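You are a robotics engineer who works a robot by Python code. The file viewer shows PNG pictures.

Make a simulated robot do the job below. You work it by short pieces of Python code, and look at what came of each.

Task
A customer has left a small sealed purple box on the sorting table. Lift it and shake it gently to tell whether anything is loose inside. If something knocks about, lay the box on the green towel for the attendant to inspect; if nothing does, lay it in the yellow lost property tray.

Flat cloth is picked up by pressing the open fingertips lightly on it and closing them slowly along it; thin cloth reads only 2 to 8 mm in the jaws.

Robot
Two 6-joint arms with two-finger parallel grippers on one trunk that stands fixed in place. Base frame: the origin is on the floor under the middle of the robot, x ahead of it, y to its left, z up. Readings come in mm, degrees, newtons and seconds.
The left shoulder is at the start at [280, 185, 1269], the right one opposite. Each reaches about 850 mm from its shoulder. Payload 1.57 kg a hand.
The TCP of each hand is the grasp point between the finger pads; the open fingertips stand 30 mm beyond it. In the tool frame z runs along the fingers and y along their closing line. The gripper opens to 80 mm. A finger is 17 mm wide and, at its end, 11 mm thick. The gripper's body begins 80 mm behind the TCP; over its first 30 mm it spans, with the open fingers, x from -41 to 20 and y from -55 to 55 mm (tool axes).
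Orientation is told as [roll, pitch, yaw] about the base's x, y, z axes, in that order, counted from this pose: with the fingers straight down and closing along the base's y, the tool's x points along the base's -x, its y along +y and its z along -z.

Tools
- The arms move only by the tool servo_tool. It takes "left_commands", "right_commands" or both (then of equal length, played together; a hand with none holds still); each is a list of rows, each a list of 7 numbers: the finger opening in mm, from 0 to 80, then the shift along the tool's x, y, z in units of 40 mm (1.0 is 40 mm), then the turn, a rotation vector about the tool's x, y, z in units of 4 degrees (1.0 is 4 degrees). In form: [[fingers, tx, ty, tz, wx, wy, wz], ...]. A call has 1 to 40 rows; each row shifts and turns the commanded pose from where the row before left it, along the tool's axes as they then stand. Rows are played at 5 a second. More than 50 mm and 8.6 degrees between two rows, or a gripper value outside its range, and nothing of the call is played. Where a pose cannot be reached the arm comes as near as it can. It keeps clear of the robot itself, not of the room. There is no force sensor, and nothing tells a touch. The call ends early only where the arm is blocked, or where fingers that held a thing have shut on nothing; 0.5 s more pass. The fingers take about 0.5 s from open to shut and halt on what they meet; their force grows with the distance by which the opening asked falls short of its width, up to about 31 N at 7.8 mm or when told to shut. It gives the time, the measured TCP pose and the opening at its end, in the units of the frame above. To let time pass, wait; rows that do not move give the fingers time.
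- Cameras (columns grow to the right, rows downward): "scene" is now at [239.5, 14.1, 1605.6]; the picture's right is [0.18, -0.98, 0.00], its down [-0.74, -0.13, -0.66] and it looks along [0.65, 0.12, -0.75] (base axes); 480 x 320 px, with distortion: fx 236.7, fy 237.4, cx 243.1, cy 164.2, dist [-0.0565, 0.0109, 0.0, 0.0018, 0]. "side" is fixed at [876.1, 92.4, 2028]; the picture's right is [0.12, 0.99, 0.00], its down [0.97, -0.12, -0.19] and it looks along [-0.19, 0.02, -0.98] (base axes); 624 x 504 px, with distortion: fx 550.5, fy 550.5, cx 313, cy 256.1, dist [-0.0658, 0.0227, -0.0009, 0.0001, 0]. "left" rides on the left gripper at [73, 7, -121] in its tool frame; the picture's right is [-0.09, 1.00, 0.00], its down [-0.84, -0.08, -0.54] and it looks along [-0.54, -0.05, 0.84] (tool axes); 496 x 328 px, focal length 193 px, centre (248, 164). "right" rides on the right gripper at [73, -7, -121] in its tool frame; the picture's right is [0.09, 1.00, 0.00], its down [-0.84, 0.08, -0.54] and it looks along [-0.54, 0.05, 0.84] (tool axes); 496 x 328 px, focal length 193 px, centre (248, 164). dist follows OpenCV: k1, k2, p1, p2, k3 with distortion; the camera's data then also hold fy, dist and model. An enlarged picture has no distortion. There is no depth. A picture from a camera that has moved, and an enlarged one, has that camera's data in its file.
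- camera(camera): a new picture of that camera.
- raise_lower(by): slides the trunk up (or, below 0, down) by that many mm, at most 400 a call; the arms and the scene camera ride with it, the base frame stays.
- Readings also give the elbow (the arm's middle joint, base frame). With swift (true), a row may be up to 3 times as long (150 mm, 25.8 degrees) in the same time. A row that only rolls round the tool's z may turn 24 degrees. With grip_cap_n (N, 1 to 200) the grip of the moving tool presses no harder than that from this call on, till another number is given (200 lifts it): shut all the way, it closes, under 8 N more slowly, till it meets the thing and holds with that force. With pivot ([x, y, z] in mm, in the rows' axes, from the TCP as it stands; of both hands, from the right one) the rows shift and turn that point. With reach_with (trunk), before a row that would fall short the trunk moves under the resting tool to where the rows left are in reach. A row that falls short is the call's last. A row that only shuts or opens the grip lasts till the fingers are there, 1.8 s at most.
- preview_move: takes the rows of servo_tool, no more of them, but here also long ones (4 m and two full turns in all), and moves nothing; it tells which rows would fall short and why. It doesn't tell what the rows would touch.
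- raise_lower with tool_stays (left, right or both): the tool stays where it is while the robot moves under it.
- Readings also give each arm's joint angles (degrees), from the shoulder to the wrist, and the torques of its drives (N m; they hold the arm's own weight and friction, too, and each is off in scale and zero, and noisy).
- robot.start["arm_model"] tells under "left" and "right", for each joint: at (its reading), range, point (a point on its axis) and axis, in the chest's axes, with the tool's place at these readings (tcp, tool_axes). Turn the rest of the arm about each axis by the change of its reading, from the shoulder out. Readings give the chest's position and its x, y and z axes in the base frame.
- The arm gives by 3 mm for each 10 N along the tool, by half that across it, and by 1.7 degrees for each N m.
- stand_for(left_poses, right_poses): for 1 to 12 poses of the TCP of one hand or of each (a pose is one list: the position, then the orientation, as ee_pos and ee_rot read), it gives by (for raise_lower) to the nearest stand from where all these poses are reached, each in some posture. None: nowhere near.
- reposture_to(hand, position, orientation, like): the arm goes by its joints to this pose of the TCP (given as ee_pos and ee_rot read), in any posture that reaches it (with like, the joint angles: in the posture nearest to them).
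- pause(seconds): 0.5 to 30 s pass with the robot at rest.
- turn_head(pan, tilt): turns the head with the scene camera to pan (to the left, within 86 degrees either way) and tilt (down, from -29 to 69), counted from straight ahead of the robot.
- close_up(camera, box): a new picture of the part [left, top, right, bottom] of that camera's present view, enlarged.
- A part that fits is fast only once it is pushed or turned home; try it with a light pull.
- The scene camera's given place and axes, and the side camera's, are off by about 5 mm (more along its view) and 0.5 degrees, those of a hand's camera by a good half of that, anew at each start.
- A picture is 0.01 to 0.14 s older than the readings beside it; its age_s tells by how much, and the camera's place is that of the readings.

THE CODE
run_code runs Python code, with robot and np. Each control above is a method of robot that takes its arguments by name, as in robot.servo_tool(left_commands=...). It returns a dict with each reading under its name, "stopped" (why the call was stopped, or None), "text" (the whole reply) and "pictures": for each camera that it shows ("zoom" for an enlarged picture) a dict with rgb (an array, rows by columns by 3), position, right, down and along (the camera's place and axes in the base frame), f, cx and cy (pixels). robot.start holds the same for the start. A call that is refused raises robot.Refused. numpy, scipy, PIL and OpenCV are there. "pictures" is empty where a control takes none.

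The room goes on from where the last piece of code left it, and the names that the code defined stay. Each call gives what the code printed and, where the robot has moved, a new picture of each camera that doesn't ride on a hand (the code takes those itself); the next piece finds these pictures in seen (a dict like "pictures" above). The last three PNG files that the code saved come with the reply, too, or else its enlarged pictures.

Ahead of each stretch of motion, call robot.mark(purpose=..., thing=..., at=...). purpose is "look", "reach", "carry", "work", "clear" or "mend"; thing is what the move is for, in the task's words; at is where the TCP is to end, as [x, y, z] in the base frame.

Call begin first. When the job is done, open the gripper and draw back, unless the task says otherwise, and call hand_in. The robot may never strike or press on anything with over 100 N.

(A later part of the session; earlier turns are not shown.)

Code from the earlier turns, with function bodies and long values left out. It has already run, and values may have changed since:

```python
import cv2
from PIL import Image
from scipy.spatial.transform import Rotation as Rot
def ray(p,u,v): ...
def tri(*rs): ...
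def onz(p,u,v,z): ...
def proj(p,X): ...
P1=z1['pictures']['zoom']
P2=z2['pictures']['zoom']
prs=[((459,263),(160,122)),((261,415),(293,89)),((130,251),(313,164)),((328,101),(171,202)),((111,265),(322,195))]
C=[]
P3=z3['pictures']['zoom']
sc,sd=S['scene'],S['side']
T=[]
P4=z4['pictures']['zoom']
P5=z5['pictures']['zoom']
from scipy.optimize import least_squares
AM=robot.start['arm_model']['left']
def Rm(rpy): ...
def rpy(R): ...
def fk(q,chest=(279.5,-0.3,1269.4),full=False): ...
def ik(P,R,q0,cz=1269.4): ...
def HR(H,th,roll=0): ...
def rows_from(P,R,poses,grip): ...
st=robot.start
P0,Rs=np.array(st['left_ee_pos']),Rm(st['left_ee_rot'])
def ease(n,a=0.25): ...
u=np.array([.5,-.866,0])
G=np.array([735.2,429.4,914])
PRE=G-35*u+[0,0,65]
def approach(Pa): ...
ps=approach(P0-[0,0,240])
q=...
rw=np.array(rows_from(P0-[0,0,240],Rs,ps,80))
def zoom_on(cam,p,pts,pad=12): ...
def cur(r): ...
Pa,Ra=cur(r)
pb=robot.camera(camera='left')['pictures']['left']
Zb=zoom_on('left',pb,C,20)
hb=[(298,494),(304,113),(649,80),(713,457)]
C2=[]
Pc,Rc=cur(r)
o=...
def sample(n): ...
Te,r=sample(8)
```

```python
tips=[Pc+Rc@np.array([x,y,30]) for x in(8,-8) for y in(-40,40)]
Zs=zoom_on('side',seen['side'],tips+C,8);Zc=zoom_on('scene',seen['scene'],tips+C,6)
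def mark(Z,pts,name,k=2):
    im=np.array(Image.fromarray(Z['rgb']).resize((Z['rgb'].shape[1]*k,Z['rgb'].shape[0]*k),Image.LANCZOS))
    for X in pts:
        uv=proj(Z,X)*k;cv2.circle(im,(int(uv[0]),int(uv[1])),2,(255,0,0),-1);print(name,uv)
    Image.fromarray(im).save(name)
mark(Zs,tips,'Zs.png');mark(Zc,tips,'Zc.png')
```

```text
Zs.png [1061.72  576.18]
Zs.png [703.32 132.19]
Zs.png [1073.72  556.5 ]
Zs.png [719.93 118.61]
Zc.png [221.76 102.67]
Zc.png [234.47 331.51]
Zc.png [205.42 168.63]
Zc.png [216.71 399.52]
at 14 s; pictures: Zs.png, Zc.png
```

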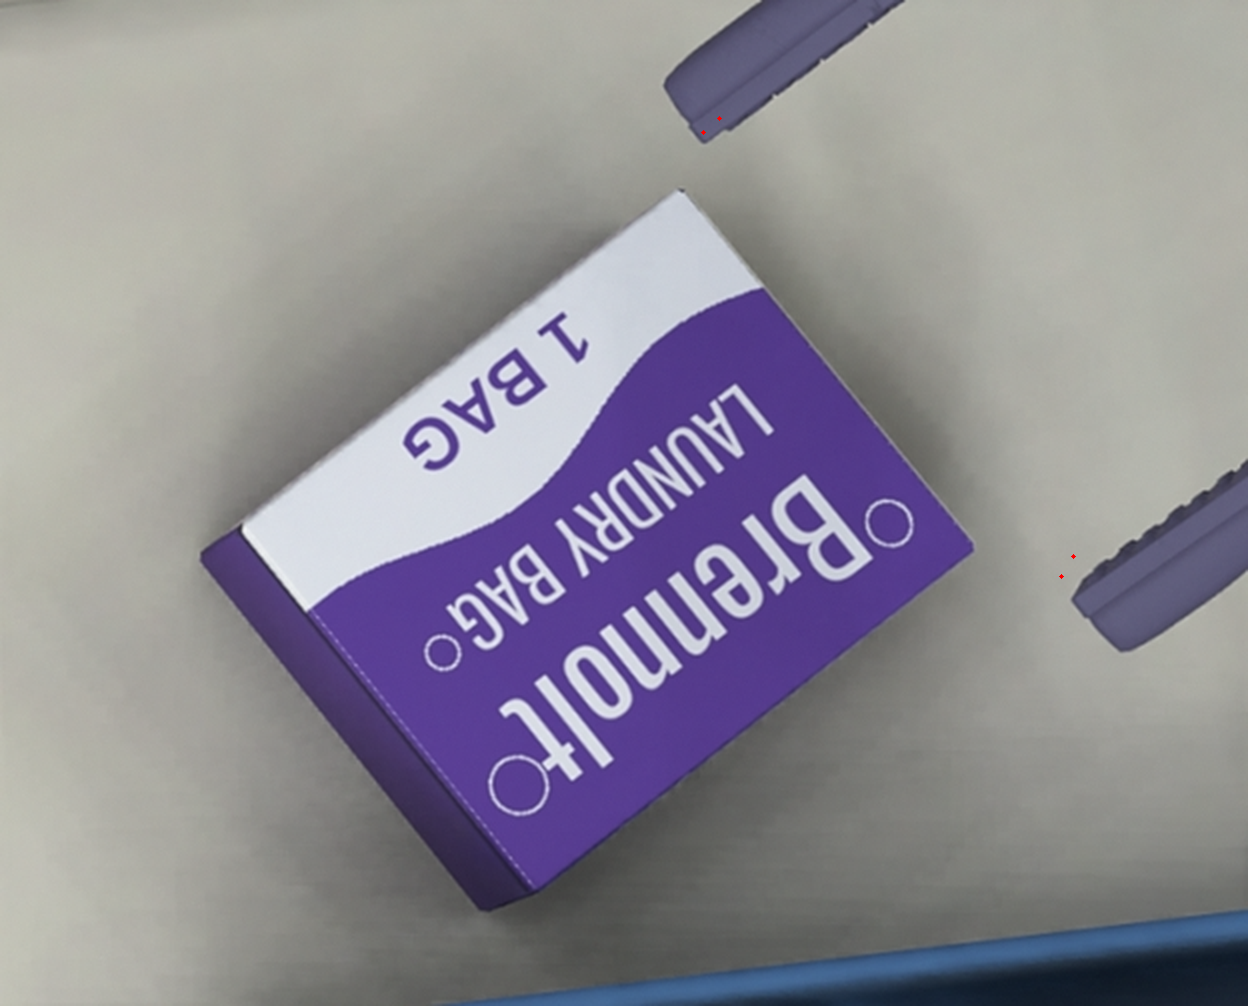

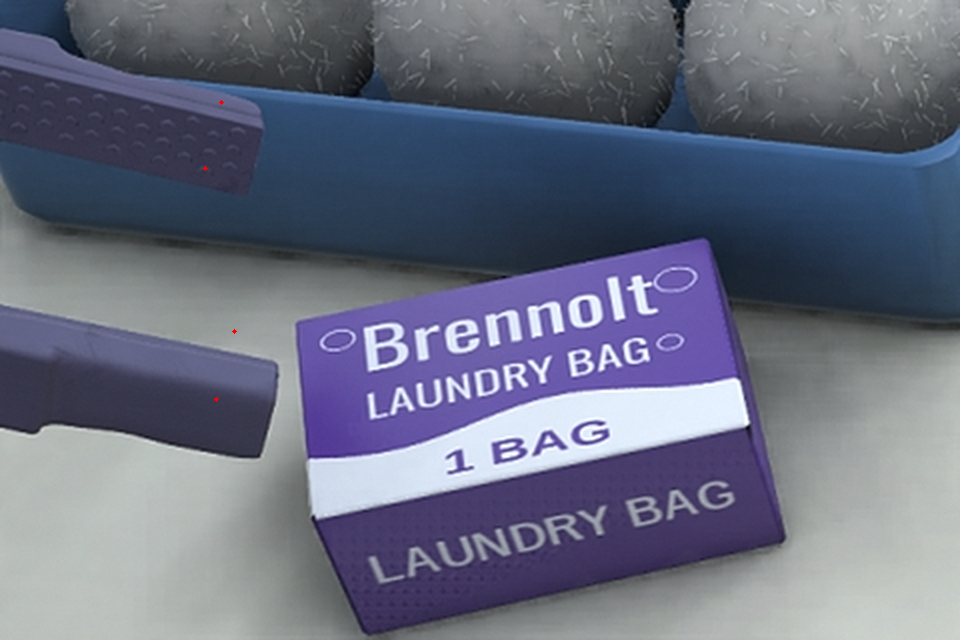

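```python
obs=[]
for k in range(4):
    obs+=[('side',P1,f'c{k}',prs[k][0]),('scene',P2,f'c{k}',prs[k][1]),('left',P3,f'c{k}',[(347,188),(210,266),(138,179),(280,94)][k]),('left',Zb,f'c{k}',np.array(hb[k])/2),
          ('scene',Zc,f'c{k}',np.array([(296,323),(707,238),(750,426),(313,518)][k])/2)]
obs+=[('side',P1,'b2',(111,265)),('scene',P2,'b2',(322,195)),('scene',Zc,'b2',(786/2,542/2)),('scene',Zc,'b3',(366/2,635/2)),('left',Zb,'b3',(697/2,542/2)),('left',P3,'b3',(273,67)),('scene',P2,'b3',(185,232))]
obs+=[('side',Zs,'t0',(1072/2,599/2)),('side',Zs,'t1',(704/2,143/2)),('scene',Zc,'t0',(264/2,125/2)),('scene',Zc,'t2',(247/2,195/2)),('scene',Zc,'t1',(278/2,361/2))]
obs+=[('left',Zb,n,np.array(d)/2) for n,d in zip(('t0','t2','t1','t3'),[(163,328),(188,430),(762,277),(757,385)])]
obs+=[('side',P4,'g0',(72,368)),('scene',P5,'g0',(360,281)),('side',P4,'g1',(520,317)),('scene',P5,'g1',(73,248)),('left',pb,'g1',(213/2,98/2))]
known={f't{i}':tips[i] for i in range(4)}
def corr(p,e):
    B=np.array([p['right'],p['down'],p['along']]).T;B2=B@Rot.from_rotvec(np.radians(e[3:])).as_matrix()
    q=dict(p);q['position']=p['position']+B@e[:3];q['right'],q['down'],q['along']=B2.T;return q
def bundle(obs,known):
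    names=sorted({o[2] for o in obs}-set(known));cams=['side','scene','left']
    x0=np.r_[np.zeros(18),np.concatenate([tri(*[ray(o[1],*o[3]) for o in obs if o[2]==n])[0] for n in names])]
    def f(x):
        E={c:x[6*i:6*i+6] for i,c in enumerate(cams)};X=dict(known);X.update({n:x[18+3*i:21+3*i] for i,n in enumerate(names)});res=[]
        for c,p,n,uv in obs:
            d=np.linalg.norm(X[n]-p['position']);s=np.hypot(1.0,0.6*p['f']/d)
            res+=list((proj(corr(p,E[c]),X[n])-uv)/s)
        for c in cams: res+=list(E[c]/(np.array([4,4,7,.4,.4,.4])*(.55 if c=='left' else 1)))
        return np.array(res)
    s=least_squares(f,x0);x=s.x;cov=np.sqrt(np.diag(np.linalg.inv(s.jac.T@s.jac)))
    print('rms',np.sqrt(np.mean(s.fun**2)))
    for i,n in enumerate(names): print(n,x[18+3*i:21+3*i],cov[18+3*i:21+3*i])
    return {c:x[6*i:6*i+6] for i,c in enumerate(cams)},{n:x[18+3*i:21+3*i] for i,n in enumerate(names)}
E,X=bundle(obs,known);print(E)
Q=np.array([X[f'c{k}'] for k in range(4)]);print(Q.mean(0),[(round(np.linalg.norm(Q[i]-Q[(i+1)%4]),1),round(np.degrees(np.arctan2(*(Q[(i+1)%4]-Q[i])[[1,0]])),1)) for i in range(4)])
zt=(X['b2'][2]+X['b3'][2])/2
print('towel edge',[onz(corr(P4,E['side']),a,b,zt+2)[:2] for a,b in[(150,357),(200,346),(250,334),(290,329),(340,329)]])
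print('towel edge',[onz(corr(P5,E['scene']),a,b,zt+1)[:2] for a,b in[(300,276),(260,274),(230,272),(190,265)]])
```

```text
rms 0.51412988654325
b2 [740.85 347.86 900.23] [0.71 0.68 1.08]
b3 [698.93 420.38 900.14] [0.57 0.5  0.84]
c0 [756.72 454.09 930.25] [0.52 0.44 0.74]
c1 [798.49 381.8  930.77] [0.57 0.47 0.69]
c2 [741.07 347.76 930.45] [0.51 0.47 0.68]
c3 [698.92 420.35 930.66] [0.45 0.44 0.71]
g0 [1079.3    32.05  902.6 ] [2.47 1.65 2.95]
g1 [1082.91  331.13  899.54] [1.69 1.25 1.72]
{'side': array([ 0.99, -0.1 ,  5.36,  0.12, -0.02,  0.  ]), 'scene': array([-4.35, -3.73,  3.29,  0.23, -0.32, -0.14]), 'left': array([-1.04,  2.39,  0.79,  0.17,  0.43, -0.05])}
[748.8  401.   930.53] [(np.float64(83.5), np.float64(-60.0)), (np.float64(66.8), np.float64(-149.3)), (np.float64(83.9), np.float64(120.1)), (np.float64(66.9), np.float64(30.3))]
towel edge [array([1078.67,   84.09]), array([1075.74,  117.75]), array([1072.17,  151.57]), array([1072.18,  178.3 ]), array([1076.08,  211.19])]
towel edge [array([1077.87,   92.3 ]), array([1073.76,  132.58]), array([1071.44,  163.04]), array([1075.03,  205.21])]
at 14 s; pictures: none, as the robot has not moved
```

```python
G=np.array([731.8,430.4,927.0]);RG=HR(-59.8,30);nrm=np.array([.866,.5,0])
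robot.mark(purpose='reach',thing='purple box',at=G.tolist())
Pc,Rc=cur(r);D=G-Pc;lat=(D@nrm)*nrm
ps=[(Pc+(D-lat)*s+lat*min(1,2.5*s),RG) for s in ease(7,.35)]
r=robot.servo_tool(left_commands=rows_from(Pc,Rc,ps,80));print(r['text'],r['stopped'])
def hand(name='h.png'):
    p=robot.camera(camera='left')['pictures']['left'];Image.fromarray(p['rgb']).resize((992,656),Image.LANCZOS).save(name);return p
pc=hand()
Z=zoom_on('scene',seen['scene'],list(Q)+[G-60*u],12);mark(Z,[],'z.png')
```

```text
t: 16.0
left_ee_pos: [731.2, 430.0, 928.0]
left_ee_rot: [0.1, 60.0, 120.4]
left_gripper_width: 80.0
left_joint angles: [49.6, 55.1, 0.0, 72.1, 55.1, 85.8, 49.0]
left_joint torques: [-0.95, -16.07, 0.38, -4.41, 0.7, 0.51, 0.04]
left_elbow: [466.7, 403.5, 1189.8]
right_ee_pos: [526.9, -81.5, 980.0]
right_ee_rot: [0.0, 0.0, 0.0]
right_gripper_width: 79.9
right_joint angles: [-22.7, -3.2, 0.0, 131.8, 0.0, 51.4, 22.7]
right_joint torques: [0.16, -5.29, 0.03, -4.78, 0.04, 0.02, -0.03]
right_elbow: [296.9, -176.7, 1358.8]
left joints allow a turn about the tool's z of: [220.0, -120.0]
trunk travel left (down, up): [-624.0, 366.0]
chest position: [279.7, 0.7, 1028.1]
chest axes: [[1.0, 0.0, -0.0001], [0.0, 1.0, -0.0001], [0.0001, 0.0001, 1.0]]
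head pan, tilt: [10.1, 48.6] None
at 16 s; pictures: scene, side, h.png, z.png
```

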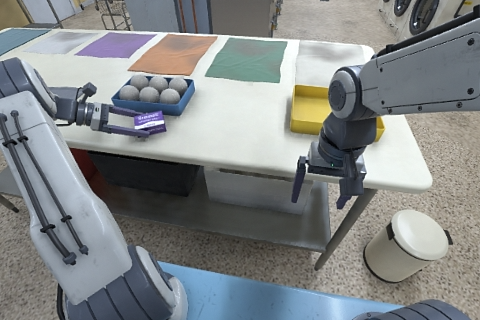

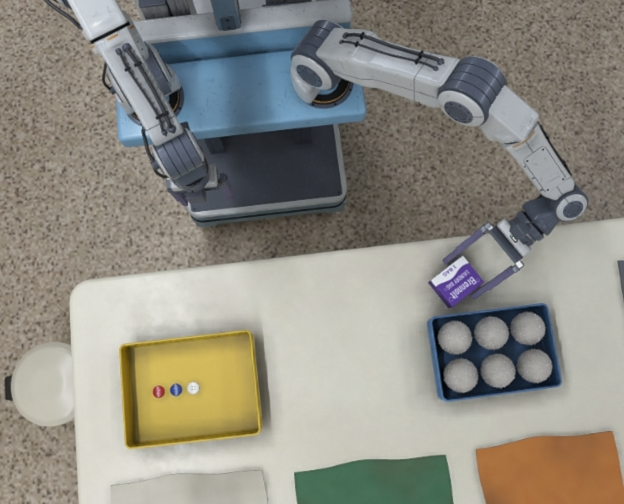

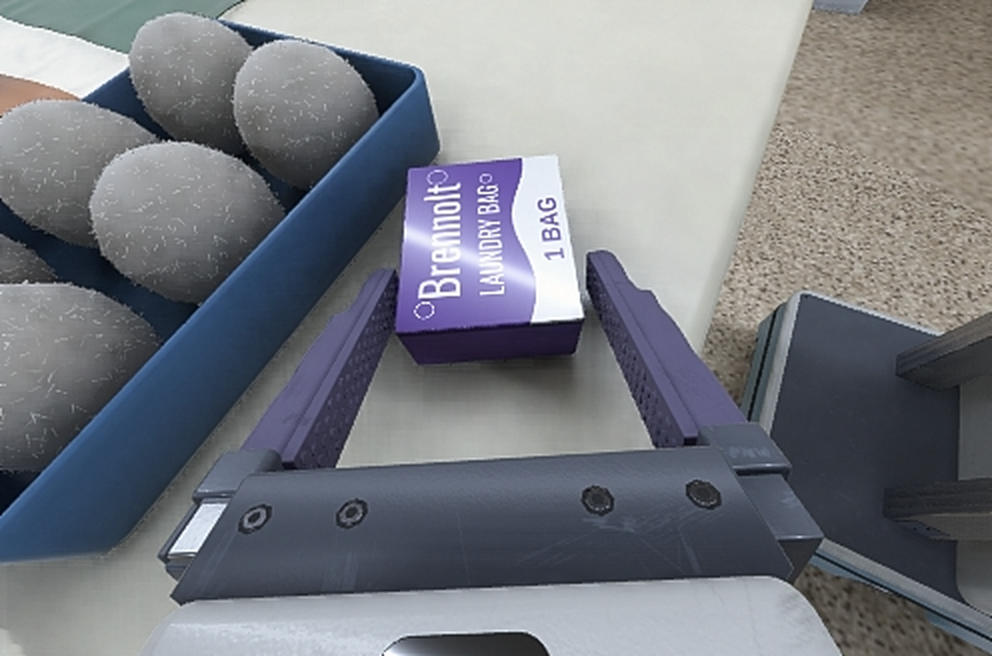

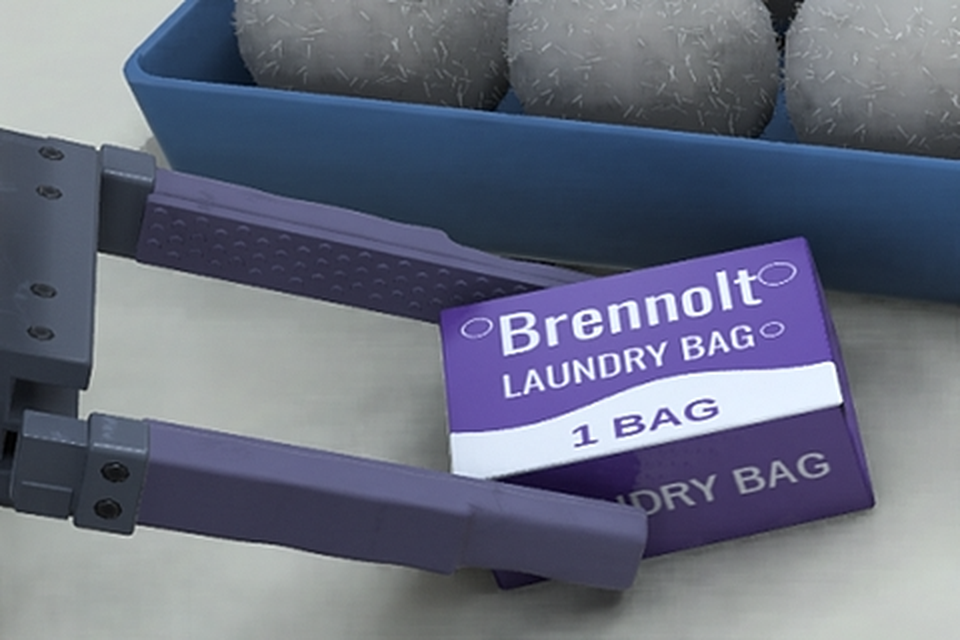

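```python
r=robot.servo_tool(left_commands=[[0,0,0,0,0,0,0]],grip_cap_n=22);print(r['text'][:330],r['stopped'])
Pg,Rg=cur(r);pg=robot.camera(camera='left')['pictures']['left']
Zg=robot.close_up(camera='left',box=[160,70,330,190])['pictures']['zoom']
if 60<r['left_gripper_width']<70:
    L=Pg+[-10,0,160]
    robot.mark(purpose='carry',thing='purple box',at=L.tolist())
    r=robot.servo_tool(left_commands=rows_from(Pg,Rg,[(Pg+(L-Pg)*s,Rg) for s in ease(8,.35)],0));print(r['text'],r['stopped'])
    T0,r=sample(10);print(T0)
    pl=hand()
    Zl=robot.close_up(camera='left',box=[160,70,330,190])['pictures']['zoom']
    Image.fromarray(np.hstack([Zg['rgb'],Zl['rgb']])).save('cmp.png')
```

```text
t: 17.3
left_ee_pos: [731.4, 430.0, 927.7]
left_ee_rot: [0.0, 60.2, 120.3]
left_gripper_width: 66.6
left_joint angles: [49.6, 55.2, 0.0, 72.0, 55.1, 85.8, 48.9]
left_joint torques: [-0.74, -16.15, 0.31, -4.69, 0.64, 0.49, 0.1]
left_elbow: [466.7, 403.5, 1189.8]
right_ee_pos: [526.8, -81.5, 980.0]
right_ee_rot: [0.0, 0.0, 0.0]
ri None
t: 19.4
left_ee_pos: [718.7, 429.9, 1087.3]
left_ee_rot: [0.1, 60.0, 120.4]
left_gripper_width: 66.6
left_joint angles: [50.4, 42.1, 0.0, 64.6, 55.3, 98.3, 65.4]
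left_joint torques: [-0.65, -15.68, 0.51, -5.41, 0.99, 0.5, 0.1]
left_elbow: [439.0, 374.1, 1250.7]
right_ee_pos: [526.8, -81.5, 980.0]
right_ee_rot: [0.0, 0.0, 0.0]
right_gripper_width: 79.9
right_joint angles: [-22.7, -3.2, 0.0, 131.7, 0.0, 51.4, 22.7]
right_joint torques: [0.13, -5.4, 0.06, -4.77, 0.04, 0.03, -0.01]
right_elbow: [296.9, -176.7, 1358.8]
left joints allow a turn about the tool's z of: [230.0, -100.0]
trunk travel left (down, up): [-624.0, 366.0]
chest position: [279.7, 0.7, 1028.0]
chest axes: [[1.0, 0.0, -0.0001], [0.0, 1.0, -0.0001], [0.0001, 0.0001, 1.0]]
head pan, tilt: [10.1, 48.6] None
[ -0.687 -15.402   0.38   -5.337   0.936   0.439   0.06 ] [0.027  0.0315 0.0325 0.0402 0.005  0.006  0.0076]
[[ -0.67 -15.28   0.44  -5.12   0.93   0.4    0.04]
 [ -0.66 -15.3    0.46  -5.43   0.93   0.44   0.07]
 [ -0.77 -15.48   0.27  -5.26   0.92   0.45   0.06]
 [ -0.69 -15.36   0.4   -5.29   0.93   0.44   0.06]
 [ -0.87 -15.38   0.36  -5.22   0.96   0.43   0.04]
 [ -0.56 -15.44   0.41  -5.33   0.96   0.43   0.07]
 [ -0.65 -15.45   0.25  -5.47   0.92   0.46   0.08]
 [ -0.71 -15.56   0.53  -5.54   0.94   0.43   0.04]
 [ -0.61 -15.5    0.22  -5.29   0.95   0.47   0.03]
 [ -0.68 -15.27   0.46  -5.42   0.92   0.44   0.11]]
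at 25 s; pictures: scene, side, h.png, cmp.png
```

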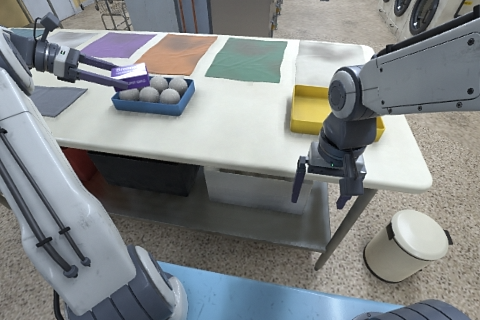

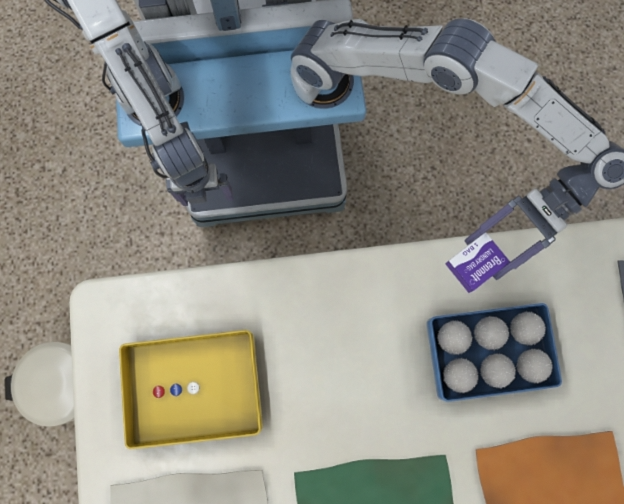

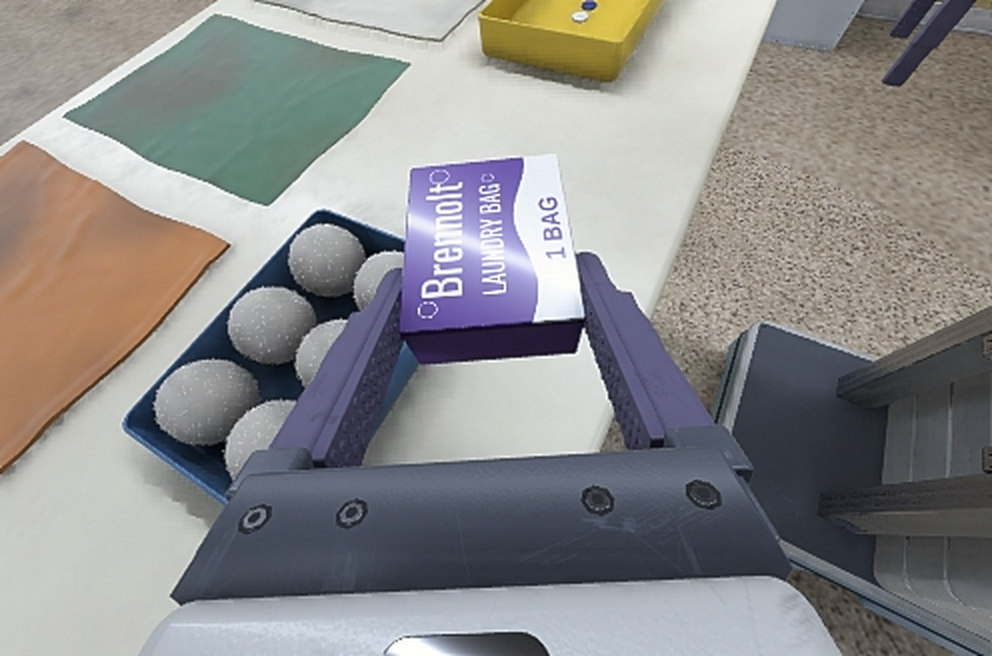

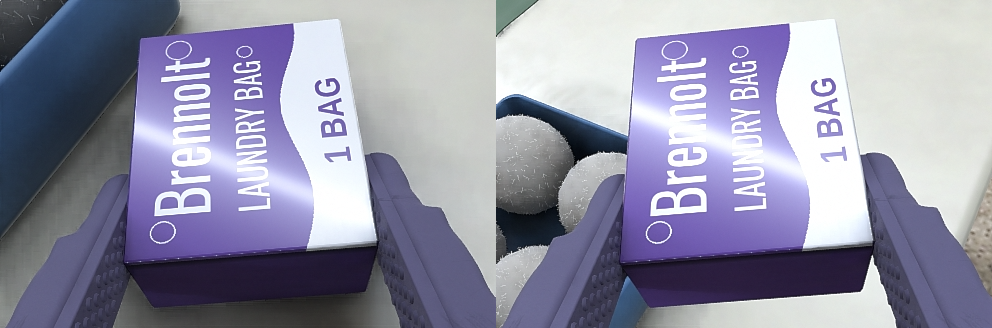

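```python
def gray(p): return cv2.GaussianBlur(cv2.cvtColor(p['rgb'],cv2.COLOR_RGB2GRAY).astype(np.float32),(0,0),1.0)
def hp(g): return g-cv2.GaussianBlur(g,(0,0),4)
def shift(a,b,box):
    l,t,rr,bb=box;A=hp(a)[t:bb,l:rr].copy();B=hp(b)[t:bb,l:rr].copy()
    from scipy.ndimage import shift as sh
    Bf=hp(b)
    def f(x): return (x[2]*sh(Bf[max(0,t-8):bb+8,max(0,l-8):rr+8],(-x[1],-x[0]),order=3,mode='nearest',output=float)[t-max(0,t-8):t-max(0,t-8)+bb-t,l-max(0,l-8):l-max(0,l-8)+rr-l]-A).ravel()
    return least_squares(f,[0.01,0.01,1],diff_step=None).x[:2]
np.set_printoptions(precision=3)
for n,b in dict(far=(150,38,255,70),near=(145,200,195,248),bag=(295,70,335,170),fl=(85,170,122,215),fr=(372,148,420,200)).items(): print(n,shift(gray(Zg),gray(Zl),b))
def snap(n=4):
    out=[]
    for box in([200,72,284,128],[196,128,296,194]):
        out.append(np.mean([gray(robot.close_up(camera='left',box=box)['pictures']['zoom']) for i in range(n)],0))
    return out
s0=snap();s0b=snap()
print(shift(s0[0],s0b[0],(60,60,300,140)),shift(s0[1],s0b[1],(50,80,200,170)))
Image.fromarray(np.hstack(s0).astype(np.uint8)).save('s0.png')
PL,RL=cur(r);qL=np.array(r['left_joint angles']);print(PL,qL)
for a in(-45,-30,30,45):
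    print(a,ik(PL,RL@Rot.from_euler('y',a,degrees=True).as_matrix(),qL,1028),(RL@Rot.from_euler('y',a,degrees=True).as_matrix())[:,2])
P_,R_,pts,ax=fk(qL,(279.7,.7,1028),True)
for d,nm in((u,'long'),(nrm,'lat')): print(nm,[round(float(-a@np.cross(d,[0,0,-1])),2) for a in ax])
```

```text
far [-0.005  0.026]
near [ 0.    -0.028]
bag [-0.008 -0.027]
fl [0.007 0.364]
fr [-0.117 -0.028]
[-0. -0.] [-0.001  0.   ]
[ 718.8  429.8 1087.3] [50.4 42.1  0.  64.6 55.3 98.2 65.4]
-45 (array([35.764, 33.914,  0.   , 58.421, 14.928, 89.16 , 84.118]), np.float64(1.30452353597116e-11)) [ 0.131 -0.223 -0.966]
-30 (array([41.805, 35.556,  0.   , 59.96 , 29.337, 90.922, 77.29 ]), np.float64(2.107110654923125e-13)) [ 0.252 -0.432 -0.866]
30 (array([ 53.432,  51.281,   0.   ,  69.513,  77.657, 109.724,  57.056]), np.float64(1.1879640748448784e-12)) [ 0.505 -0.863 -0.   ]
45 (array([ 52.542,  55.133,   0.   ,  73.577,  88.312, 115.   ,  53.868]), np.float64(9.147076660477792)) [ 0.487 -0.834  0.259]
long [0.0, 0.35, 0.0, 0.35, 0.9, 0.42, 0.0]
lat [-0.0, -0.94, 0.0, -0.94, 0.33, -0.45, -0.87]
at 25 s; pictures: s0.png
```

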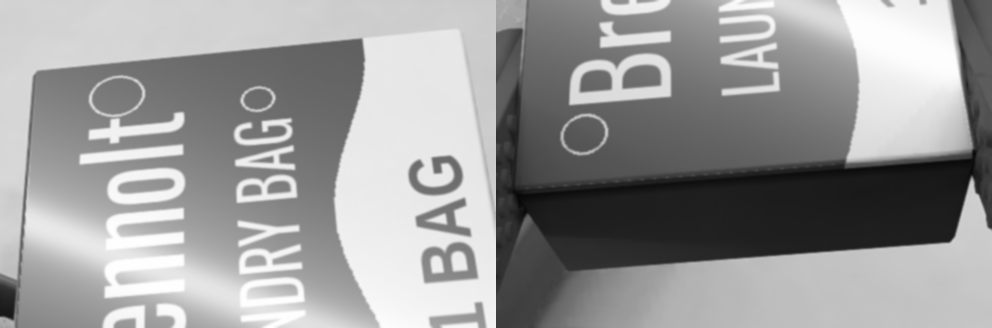

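```python
dg=u-0.75*nrm;dg/=np.linalg.norm(dg);tax=np.cross([0,0,1],dg)
def tilt(a): return Rot.from_rotvec(tax*np.radians(a)).as_matrix()
def shake(seq,rise=0):
    ps=[]
    for s,a in seq:
        p=(PL+tilt(a)@u*s+[0,0,rise*abs(a)/45],tilt(a)@Rg);ps+=[p,p]
    return ps
psA=shake([(40,0),(-40,0),(40,0),(-40,0),(40,0),(-40,15),(40,30),(-40,45),(20,45)],20)
q=qL
for p,R in psA[::2]:
    q,e=ik(p,R,q,1028);print(q,round(e,2))
rows=rows_from(*cur(r),psA,0)
pv=robot.preview_move(left_commands=rows)['text'];print(pv)
if 'every row' in pv:
    robot.mark(purpose='work',thing='purple box',at=psA[-1][0].tolist())
    t0=r['t'];r=robot.servo_tool(left_commands=rows,swift=True);print(t0,r['text'],r['stopped'])
    TAt,r=sample(4);qAt=np.array(r['left_joint angles']);RAt=cur(r)[1]
    hand()
```

```text
[46.401 39.43   0.    69.367 56.677 93.884 65.733] 0.0
[ 54.402  45.634   0.     57.847  54.452 103.226  65.763] 0.0
[46.401 39.43   0.    69.367 56.677 93.884 65.733] 0.0
[ 54.402  45.634   0.     57.847  54.452 103.226  65.763] 0.0
[46.401 39.43   0.    69.367 56.677 93.884 65.733] 0.0
[52.532 37.363  0.    62.95  46.705 94.372 60.204] 0.0
[41.079 26.355  0.    79.916 40.924 72.257 57.214] 0.0
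[45.957 19.882  0.    78.247 31.959 71.101 52.765] 0.0
[39.479 19.912  0.    84.853 32.449 62.107 54.77 ] 0.0
every row is in reach
24.5 t: 28.7
left_ee_pos: [737.7, 415.3, 1096.1]
left_ee_rot: [-27.1, 19.4, 101.7]
left_gripper_width: 66.6
left_joint angles: [38.6, 20.5, 0.0, 84.2, 32.3, 61.6, 55.6]
left_joint torques: [-0.87, -11.48, 0.44, -5.88, 0.62, -0.17, 0.05]
left_elbow: [396.1, 275.5, 1326.6]
right_ee_pos: [526.8, -81.2, 980.1]
right_ee_rot: [0.0, 0.0, 0.0]
right_gripper_width: 79.9
right_joint angles: [-22.7, -3.2, 0.0, 131.7, 0.0, 51.4, 22.7]
right_joint torques: [0.26, -4.97, 0.08, -4.85, 0.05, 0.02, -0.02]
right_elbow: [296.9, -176.7, 1358.8]
left joints allow a turn about the tool's z of: [220.0, -110.0]
trunk travel left (down, up): [-624.0, 366.0]
chest position: [279.7, 0.7, 1028.1]
chest axes: [[1.0, 0.0001, -0.0001], [-0.0001, 1.0, -0.0001], [0.0001, 0.0001, 1.0]]
head pan, tilt: [10.1, 48.6] None
[ -0.605  -11.88     0.29    -6.005    0.5575  -0.1625   0.065 ] [0.0236 0.0385 0.0944 0.0413 0.0075 0.0149 0.0087]
at 31 s; pictures: scene, side, h.png
```

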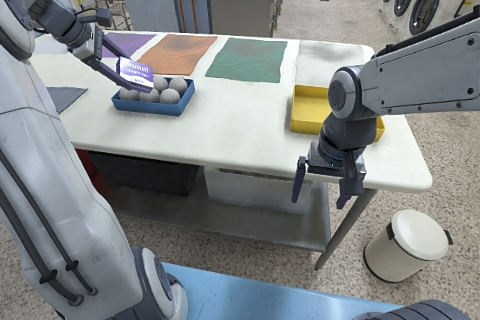

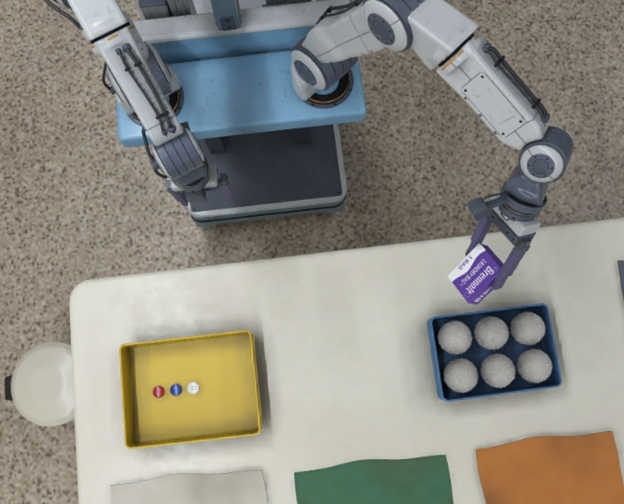

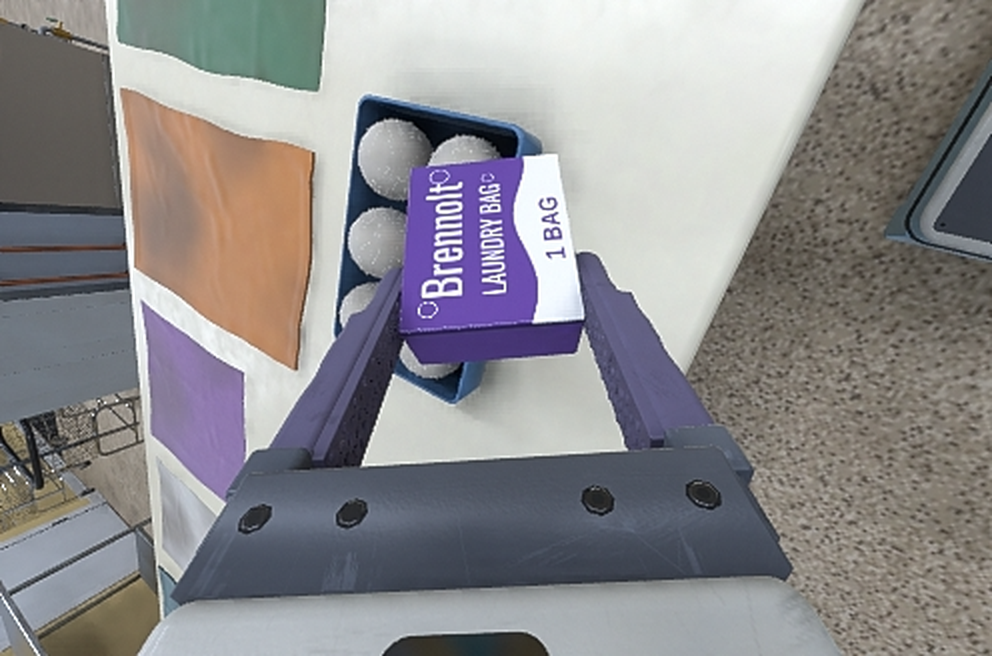

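```python
from scipy.spatial.transform import Slerp
def line(Pa,Ra,Pb,Rb,n,a=.35):
    sl=Slerp([0,1],Rot.from_matrix([Ra,Rb]));return [(Pa+(np.array(Pb)-Pa)*s,sl(min(1,s)).as_matrix()) for s in ease(n,a)]
def sample2(n):
    T=[];q=[]
    for i in range(n):
        rr=robot.pause(seconds=0.5);T.append(rr['left_joint torques']);q.append(rr['left_joint angles'])
    T=np.array(T);q=np.array(q);print('mean',np.array2string(T.mean(0),precision=4),'se',np.array2string(T.std(0,ddof=1)/np.sqrt(n),precision=4),'q',q.mean(0));return T,q,rr
robot.mark(purpose='work',thing='purple box',at=PL.tolist())
Pc,Rc=cur(r)
r=robot.servo_tool(left_commands=rows_from(Pc,Rc,line(Pc,Rc,PL,tilt(.5)@Rg,12,.45),0));print(r['text'][:260],r['stopped'])
TA,qA,r=sample2(50)
for k in range(0,50,10): print(TA[k:k+10].mean(0))
print([np.corrcoef(TA[:-1,j],TA[1:,j])[0,1].round(2) for j in range(7)])
sA=snap(2);pA=robot.camera(camera='left')['pictures']['left']
print(shift(s0[0],sA[0],(60,60,300,140)),shift(s0[1],sA[1],(50,80,200,170)),r['left_ee_pos'],r['left_ee_rot'])
```

```text
t: 33.4
left_ee_pos: [711.8, 432.1, 1088.0]
left_ee_rot: [-0.9, 59.6, 119.5]
left_gripper_width: 66.6
left_joint angles: [51.1, 40.9, 0.0, 66.5, 54.8, 98.0, 64.0]
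left_joint torques: [-0.58, -14.9, 0.32, -5.48, 0.99, 0.52, 0.11]
left_elbow: [431.9, 372.0, 1256 None
mean [ -0.6828 -15.2628   0.3442  -5.2816   0.9218   0.4496   0.062 ] se [0.0155 0.0123 0.0122 0.013  0.0023 0.0021 0.0024] q [51.1   40.9    0.    66.5   54.8   98.    64.002]
[ -0.698 -15.286   0.339  -5.266   0.919   0.444   0.067]
[ -0.665 -15.263   0.352  -5.304   0.926   0.451   0.057]
[ -0.725 -15.284   0.33   -5.285   0.922   0.448   0.07 ]
[ -0.722 -15.243   0.336  -5.245   0.913   0.452   0.058]
[ -0.604 -15.238   0.364  -5.308   0.929   0.453   0.058]
[np.float64(0.02), np.float64(0.05), np.float64(0.02), np.float64(-0.11), np.float64(0.06), np.float64(-0.23), np.float64(0.22)]
[ 0.098 -0.077] [ 0.013 -0.132] [712.0, 431.7, 1088.0] [-0.7, 59.8, 119.7]
at 59 s; pictures: scene, side, 166_zoom.png, 167_zoom.png, 168_zoom.png
```

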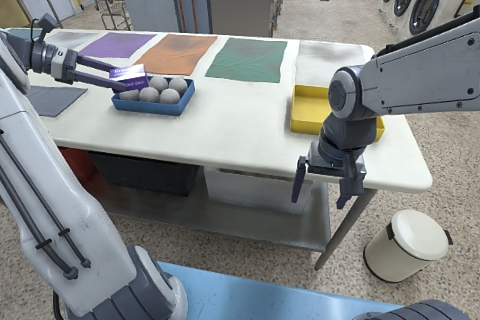

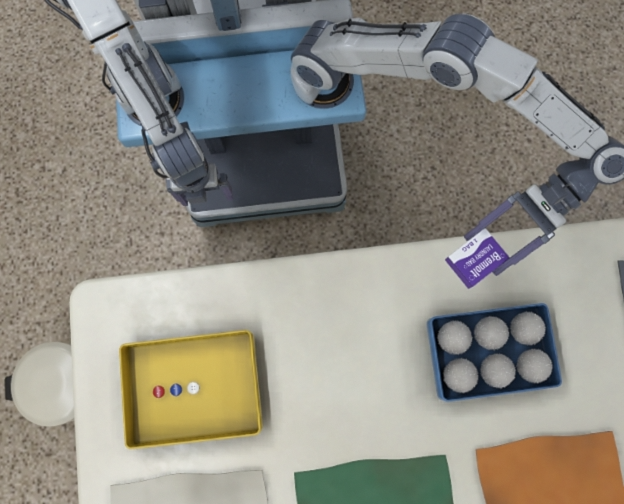

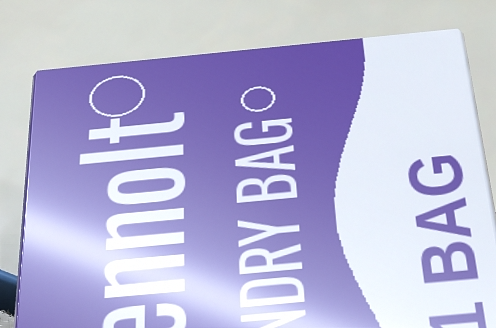

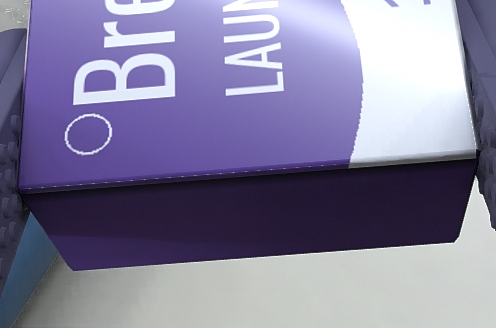

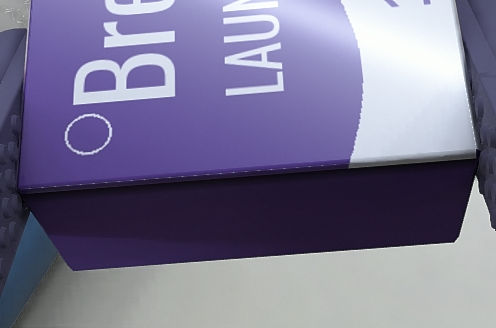

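```python
PA,RA=cur(r)
def shakeB(seq):
    ps=[]
    for s,a in seq:
        k=abs(a)/45;W=Rot.from_euler('z',28*k,degrees=True).as_matrix()@tilt(a)
        p=(PA+W@u*s+np.array([50,-15,80])*k,W@Rg);ps+=[p,p]
    return ps
psB=shakeB([(-40,0),(40,-12),(-40,-24),(35,-36),(-40,-45),(40,-45),(-30,-45)])
q=qL
for p,R in psB[::2]:
    q,e=ik(p,R,q,1028);print(p,q,round(e,2),'wrist',fk(q,(279.7,.7,1028),True)[2][5],'g in box',np.array([u,nrm,[0,0,1]])@Rg@R.T@[0,0,-1])
rowsB=rows_from(PA,RA,psB,0);rw=np.array(rowsB);print(np.linalg.norm(rw[:,1:4],axis=1)*40,np.linalg.norm(rw[:,4:],axis=1)*4)
print(robot.preview_move(left_commands=rowsB)['text'])
print('g in box at A',np.array([u,nrm,[0,0,1]])@Rg@RA.T@[0,0,-1],np.array([u,nrm,[0,0,1]])@Rg@RAt.T@[0,0,-1])
```

```text
[ 692.    466.34 1088.  ] [ 55.094  45.038   0.     58.834  54.119 103.544  65.033] 0.0 wrist [ 593.678  635.911 1199.813] g in box [ 0. -0. -1.]
[ 749.658  396.652 1115.986] [47.769 39.322  0.    70.783 66.606 94.856 74.225] 0.0 wrist [ 630.06   571.838 1193.01 ] g in box [-0.166  0.125 -0.978]
[ 710.804  449.277 1117.651] [56.389 41.228  0.    74.673 73.774 99.86  75.724] 0.0 wrist [ 567.878  619.479 1156.519] g in box [-0.325  0.244 -0.914]
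[ 778.298  403.498 1168.458] [48.068 36.709  0.    80.752 89.793 90.931 83.344] 0.0 wrist [ 613.532  557.502 1167.47 ] g in box [-0.47   0.353 -0.809]
[ 731.457  429.154 1145.373] [54.095 35.74   0.    94.162 95.435 95.829 75.999] 0.0 wrist [ 553.454  563.985 1114.427] g in box [-0.566  0.424 -0.707]
[ 792.543  404.246 1190.627] [ 46.532  35.048   0.     85.404 100.127  88.407  84.508] 0.0 wrist [ 614.54   539.079 1159.68 ] g in box [-0.566  0.424 -0.707]
[ 739.093  426.04  1151.03 ] [53.117 35.508  0.    93.293 96.152 94.965 77.023] 0.0 wrist [ 561.09   560.872 1120.083] g in box [-0.566  0.424 -0.707]
[39.999  0.    94.679  0.    65.436  0.    96.086  0.    58.182  0.    79.998  0.    69.998  0.   ] [ 0.532  0.    14.126  0.    14.126  0.    14.126  0.    10.597  0.     0.     0.     0.     0.   ]
every row is in reach
g in box at A [ 0.007 -0.006 -1.   ] [ 0.566 -0.427 -0.706]
at 59 s; pictures: scene, side
```

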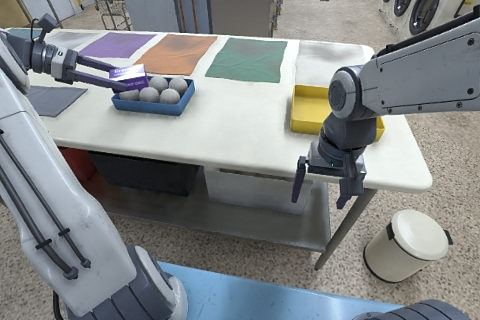

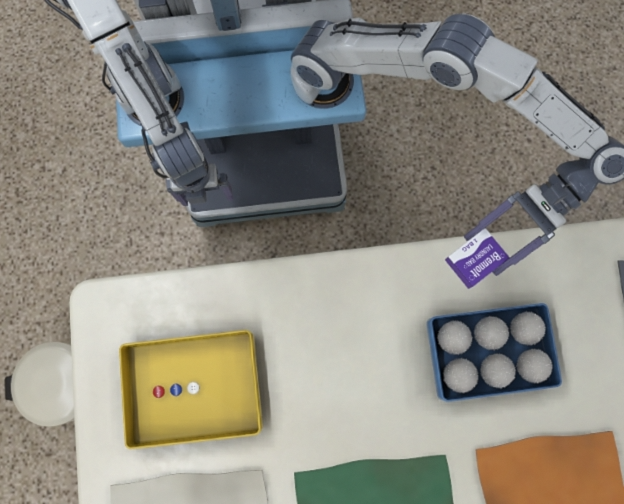

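```python
robot.mark(purpose='work',thing='purple box',at=PA.tolist())
r=robot.servo_tool(left_commands=rowsB,swift=True);print(r['text'][:260],r['stopped'])
if not r['stopped']:
    TBt,qBt,r=sample2(4);RBt=cur(r)[1];print(r['left_ee_pos'])
    Pc,Rc=psB[-1]
    r=robot.servo_tool(left_commands=rows_from(Pc,Rc,line(Pc,Rc,PA,tilt(-.5)@Rg,12,.45),0));print(r['text'][:260],r['stopped'])
    TB,qB,r=sample2(50)
    for k in range(0,50,10): print(TB[k:k+10].mean(0))
    PB,RB=cur(r);print(PB,'g in box',np.array([u,nrm,[0,0,1]])@Rg@RB.T@[0,0,-1])
    print('A-B',np.array2string(TA.mean(0)-TB.mean(0),precision=4))
    sB=snap(2);pB=hand()
    print(shift(s0[0],sB[0],(60,60,300,140)),shift(s0[1],sB[1],(50,80,200,170)))
```

```text
t: 62.3
left_ee_pos: [736.9, 422.2, 1148.2]
left_ee_rot: [107.5, 63.3, -111.2]
left_gripper_width: 66.6
left_joint angles: [53.2, 35.2, 0.0, 94.7, 95.8, 95.1, 76.1]
left_joint torques: [-0.49, -13.46, 0.37, -4.95, 0.88, 0.79, 0.02]
left_elbow: [410.3, 359.6, 1 None
mean [ -0.72   -13.71     0.3875  -4.92     0.9      0.7375   0.04  ] se [0.0442 0.1002 0.0592 0.0187 0.0071 0.0048 0.0071] q [53.2 35.2  0.  94.7 95.9 95.1 76. ]
[737.2, 422.2, 1148.0]
t: 67.2
left_ee_pos: [711.5, 431.4, 1089.4]
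left_ee_rot: [0.4, 60.8, 120.5]
left_gripper_width: 66.6
left_joint angles: [51.3, 41.4, 0.0, 66.2, 55.5, 98.8, 64.4]
left_joint torques: [-0.92, -15.13, 0.25, -5.45, 0.84, 0.39, 0.05]
left_elbow: [431.7, 374.5, 1255 None
mean [ -0.6744 -15.3194   0.3478  -5.2486   0.9216   0.4582   0.0608] se [0.0118 0.0135 0.0128 0.0142 0.0022 0.0023 0.0021] q [51.3 41.5  0.  66.1 55.5 98.8 64.4]
[ -0.719 -15.3     0.372  -5.22    0.918   0.45    0.058]
[ -0.654 -15.324   0.347  -5.317   0.919   0.453   0.063]
[ -0.688 -15.359   0.377  -5.183   0.92    0.46    0.056]
[ -0.7   -15.301   0.347  -5.279   0.934   0.464   0.071]
[ -0.611 -15.313   0.296  -5.244   0.917   0.464   0.056]
[ 711.8  431.7 1089.4] g in box [-0.01   0.003 -1.   ]
A-B [-0.0084  0.0566 -0.0036 -0.033   0.0002 -0.0086  0.0012]
[0.349 0.065] [ 0.068 -0.253]
at 93 s; pictures: scene, side, h.png
```

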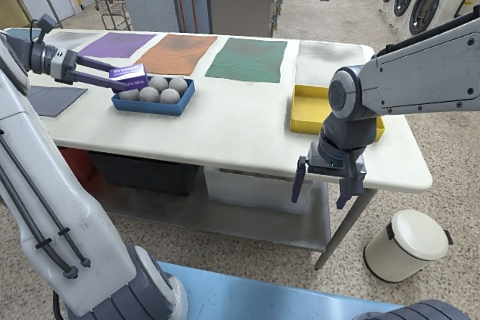

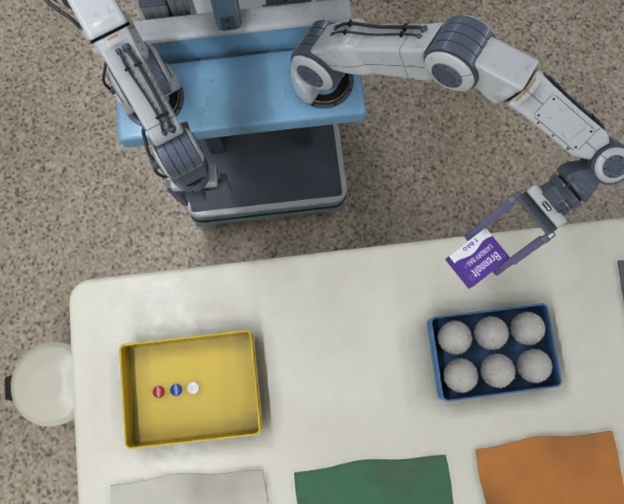

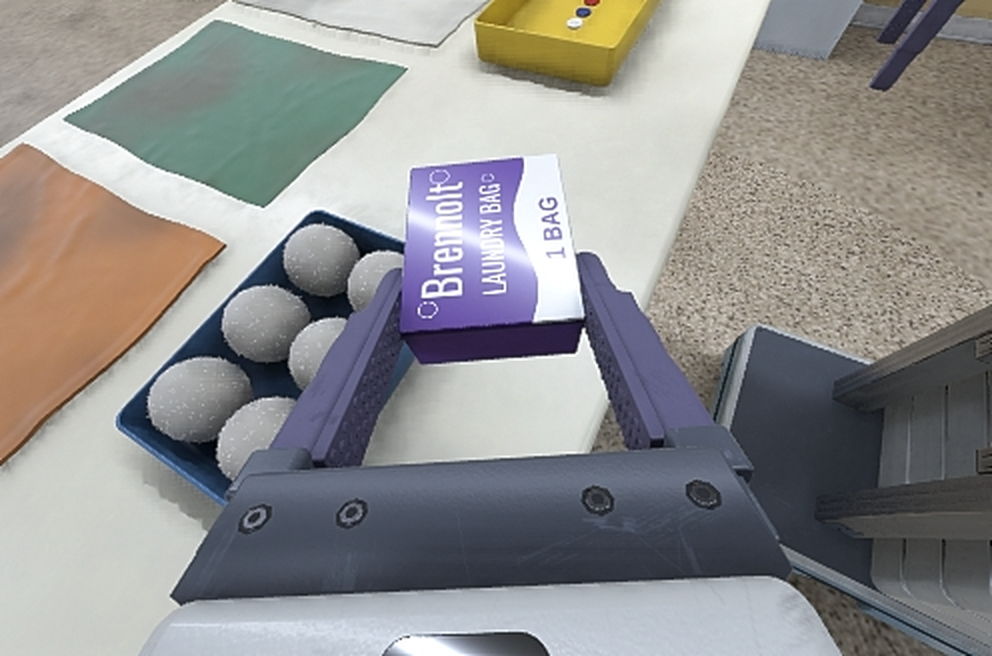

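```python
np.set_printoptions(precision=4)
T_start=np.array([st['left_joint torques']]+[t[:7] for t in T])
data=[('e0',np.array(AM['at']),T_start,0,0),('e1',np.array([52.3,53.8,0,64,53.3,93.5,55]),Te,0,0),('L',qL,T0,1,0),('At',qAt,TAt,1,.5),('A',qA.mean(0),TA,1,.5),('Bt',qBt.mean(0),TBt,1,-.5),('B',qB.mean(0),TB,1,-.5)]
cb=Rg.T@(np.array([748.8,401,915.3])-Pg)+[0,0,225];ut=Rg.T@u;nt=Rg.T@nrm
def model(x,q,load,s):
    P_,R_,pts,ax=fk(q,full=True)
    m=x[:3]+load*x[3]*cb/1000+s*(x[9]*ut-x[10]*nt)
    tau=-(ax[4:]@np.cross(R_@m,[0,0,-1]))
    return tau*np.array([1,1+x[7],1+x[8]])+x[4:7]
def fit(data,free=(1,1)):
    def f(x):
        res=[(model(x,q,l,s)-Tt.mean(0)[4:])/(0.016/np.sqrt(len(Tt))) for n,q,Tt,l,s in data]
        return np.r_[np.concatenate(res),x[7]/.08,x[8]/.08,x[9]/(1 if free[0] else 1e-6),x[10]/(1 if free[1] else 1e-6)]
    s=least_squares(f,np.r_[0,0,1,.7,np.zeros(7)]);print('chi2',(s.fun**2).sum());print(s.x);print(np.sqrt(np.diag(np.linalg.inv(s.jac.T@s.jac))))
    print(dict(zip([d[0] for d in data],s.fun[:-4].reshape(-1,3).round(1).tolist())));return s.x
x=fit(data,(0,0));print('expected A-B with nothing loose',model(x,qA.mean(0),1,0)-model(x,qB.mean(0),1,0))
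x=fit(data,(1,0));x=fit(data,(1,1))
```

```text
chi2 17.32963938471816
[ 0.0162  0.0022  0.9981  0.6056  0.019   0.018   0.0587 -0.0089  0.0076  0.      0.    ]
[0.0072 0.0049 0.0139 0.0258 0.0081 0.0063 0.0043 0.017  0.0796 0.     0.    ]
{'e0': [-0.5, -0.1, -0.2], 'e1': [1.6, -2.3, 0.8], 'L': [-1.5, -0.2, 0.1], 'At': [0.4, -0.1, 0.4], 'A': [-0.9, 0.2, -0.6], 'Bt': [-0.6, 0.4, 1.5], 'B': [1.2, 0.7, -0.2]}
expected A-B with nothing loose [-0.0045 -0.0098  0.0002]
chi2 15.548769456399505
[ 0.0142  0.0015  1.0012  0.6055  0.0173  0.019   0.0593 -0.012   0.0072  0.0043  0.    ]
[0.0074 0.005  0.0141 0.0258 0.0082 0.0063 0.0043 0.0171 0.0797 0.0032 0.    ]
{'e0': [-0.5, -0.1, -0.1], 'e1': [1.6, -2.3, 0.8], 'L': [-1.5, -0.2, 0.1], 'At': [0.4, -0.1, 0.4], 'A': [-0.1, 0.6, -0.7], 'Bt': [-0.6, 0.4, 1.6], 'B': [0.4, 0.3, -0.2]}
chi2 15.4248148681354
[ 0.014   0.0014  1.0014  0.6055  0.0172  0.019   0.0593 -0.012   0.0072  0.0045  0.0011]
[0.0074 0.005  0.0141 0.0258 0.0082 0.0063 0.0043 0.0171 0.0797 0.0033 0.0031]
{'e0': [-0.5, -0.1, -0.1], 'e1': [1.6, -2.3, 0.8], 'L': [-1.5, -0.2, 0.1], 'At': [0.3, -0.1, 0.4], 'A': [-0.1, 0.7, -0.4], 'Bt': [-0.6, 0.4, 1.6], 'B': [0.4, 0.2, -0.4]}
at 93 s; pictures: none, as the robot has not moved
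```

```python
import time
w0=time.time()
def track(ref):
    s=snap(2);return np.r_[shift(ref[0],s[0],(60,60,300,140)),shift(ref[1],s[1],(50,80,200,170))]
TB2=[];crB=[(r['t'],*track(s0))]
for k in range(5):
    Tt,qq,r=sample2(50);TB2.append(Tt);crB.append((r['t'],*track(s0)))
    if time.time()-w0>150:break
TB2=np.vstack(TB2);print(np.array(crB));print(TB2.mean(0),len(TB2),time.time()-w0)
Image.new('RGB',(8,8)).save('none.png')
```

```text
mean [ -0.6816 -15.299    0.3496  -5.231    0.9268   0.4654   0.0594] se [0.0104 0.0144 0.0133 0.0122 0.0029 0.0026 0.0022] q [51.3 41.5  0.  66.1 55.5 98.8 64.4]
mean [ -0.6758 -15.3238   0.3438  -5.2722   0.925    0.46     0.0586] se [0.0143 0.0154 0.0131 0.0124 0.0024 0.0026 0.0024] q [51.3 41.5  0.  66.1 55.5 98.8 64.4]
mean [ -0.671  -15.2958   0.3444  -5.263    0.9222   0.4648   0.0596] se [0.0125 0.0145 0.0139 0.0154 0.0023 0.0024 0.002 ] q [51.3 41.5  0.  66.1 55.5 98.8 64.4]
[[ 92.7      0.3487   0.0648   0.067   -0.2534]
 [118.2      0.4242   0.1104   0.0679  -0.2736]
 [143.7      0.4931   0.1578   0.0707  -0.2921]
 [169.2      0.5584   0.2058   0.0724  -0.3087]]
[ -0.6761 -15.3062   0.3459  -5.2554   0.9247   0.4634   0.0592] 150 159.9521563053131
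at 169 s; pictures: scene, side, none.png
```

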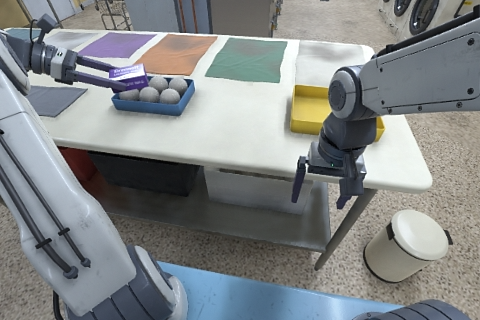

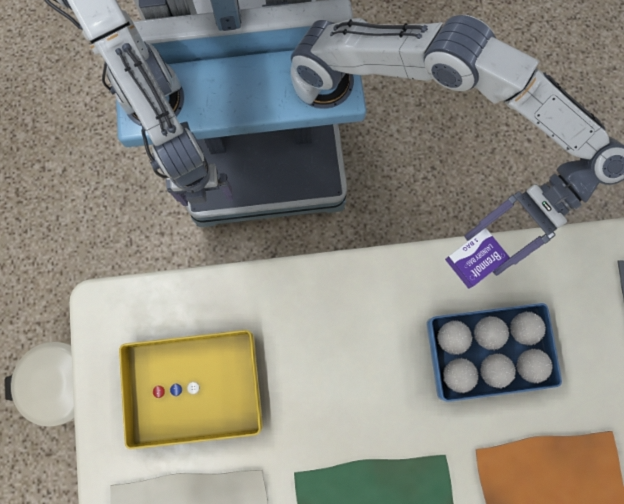

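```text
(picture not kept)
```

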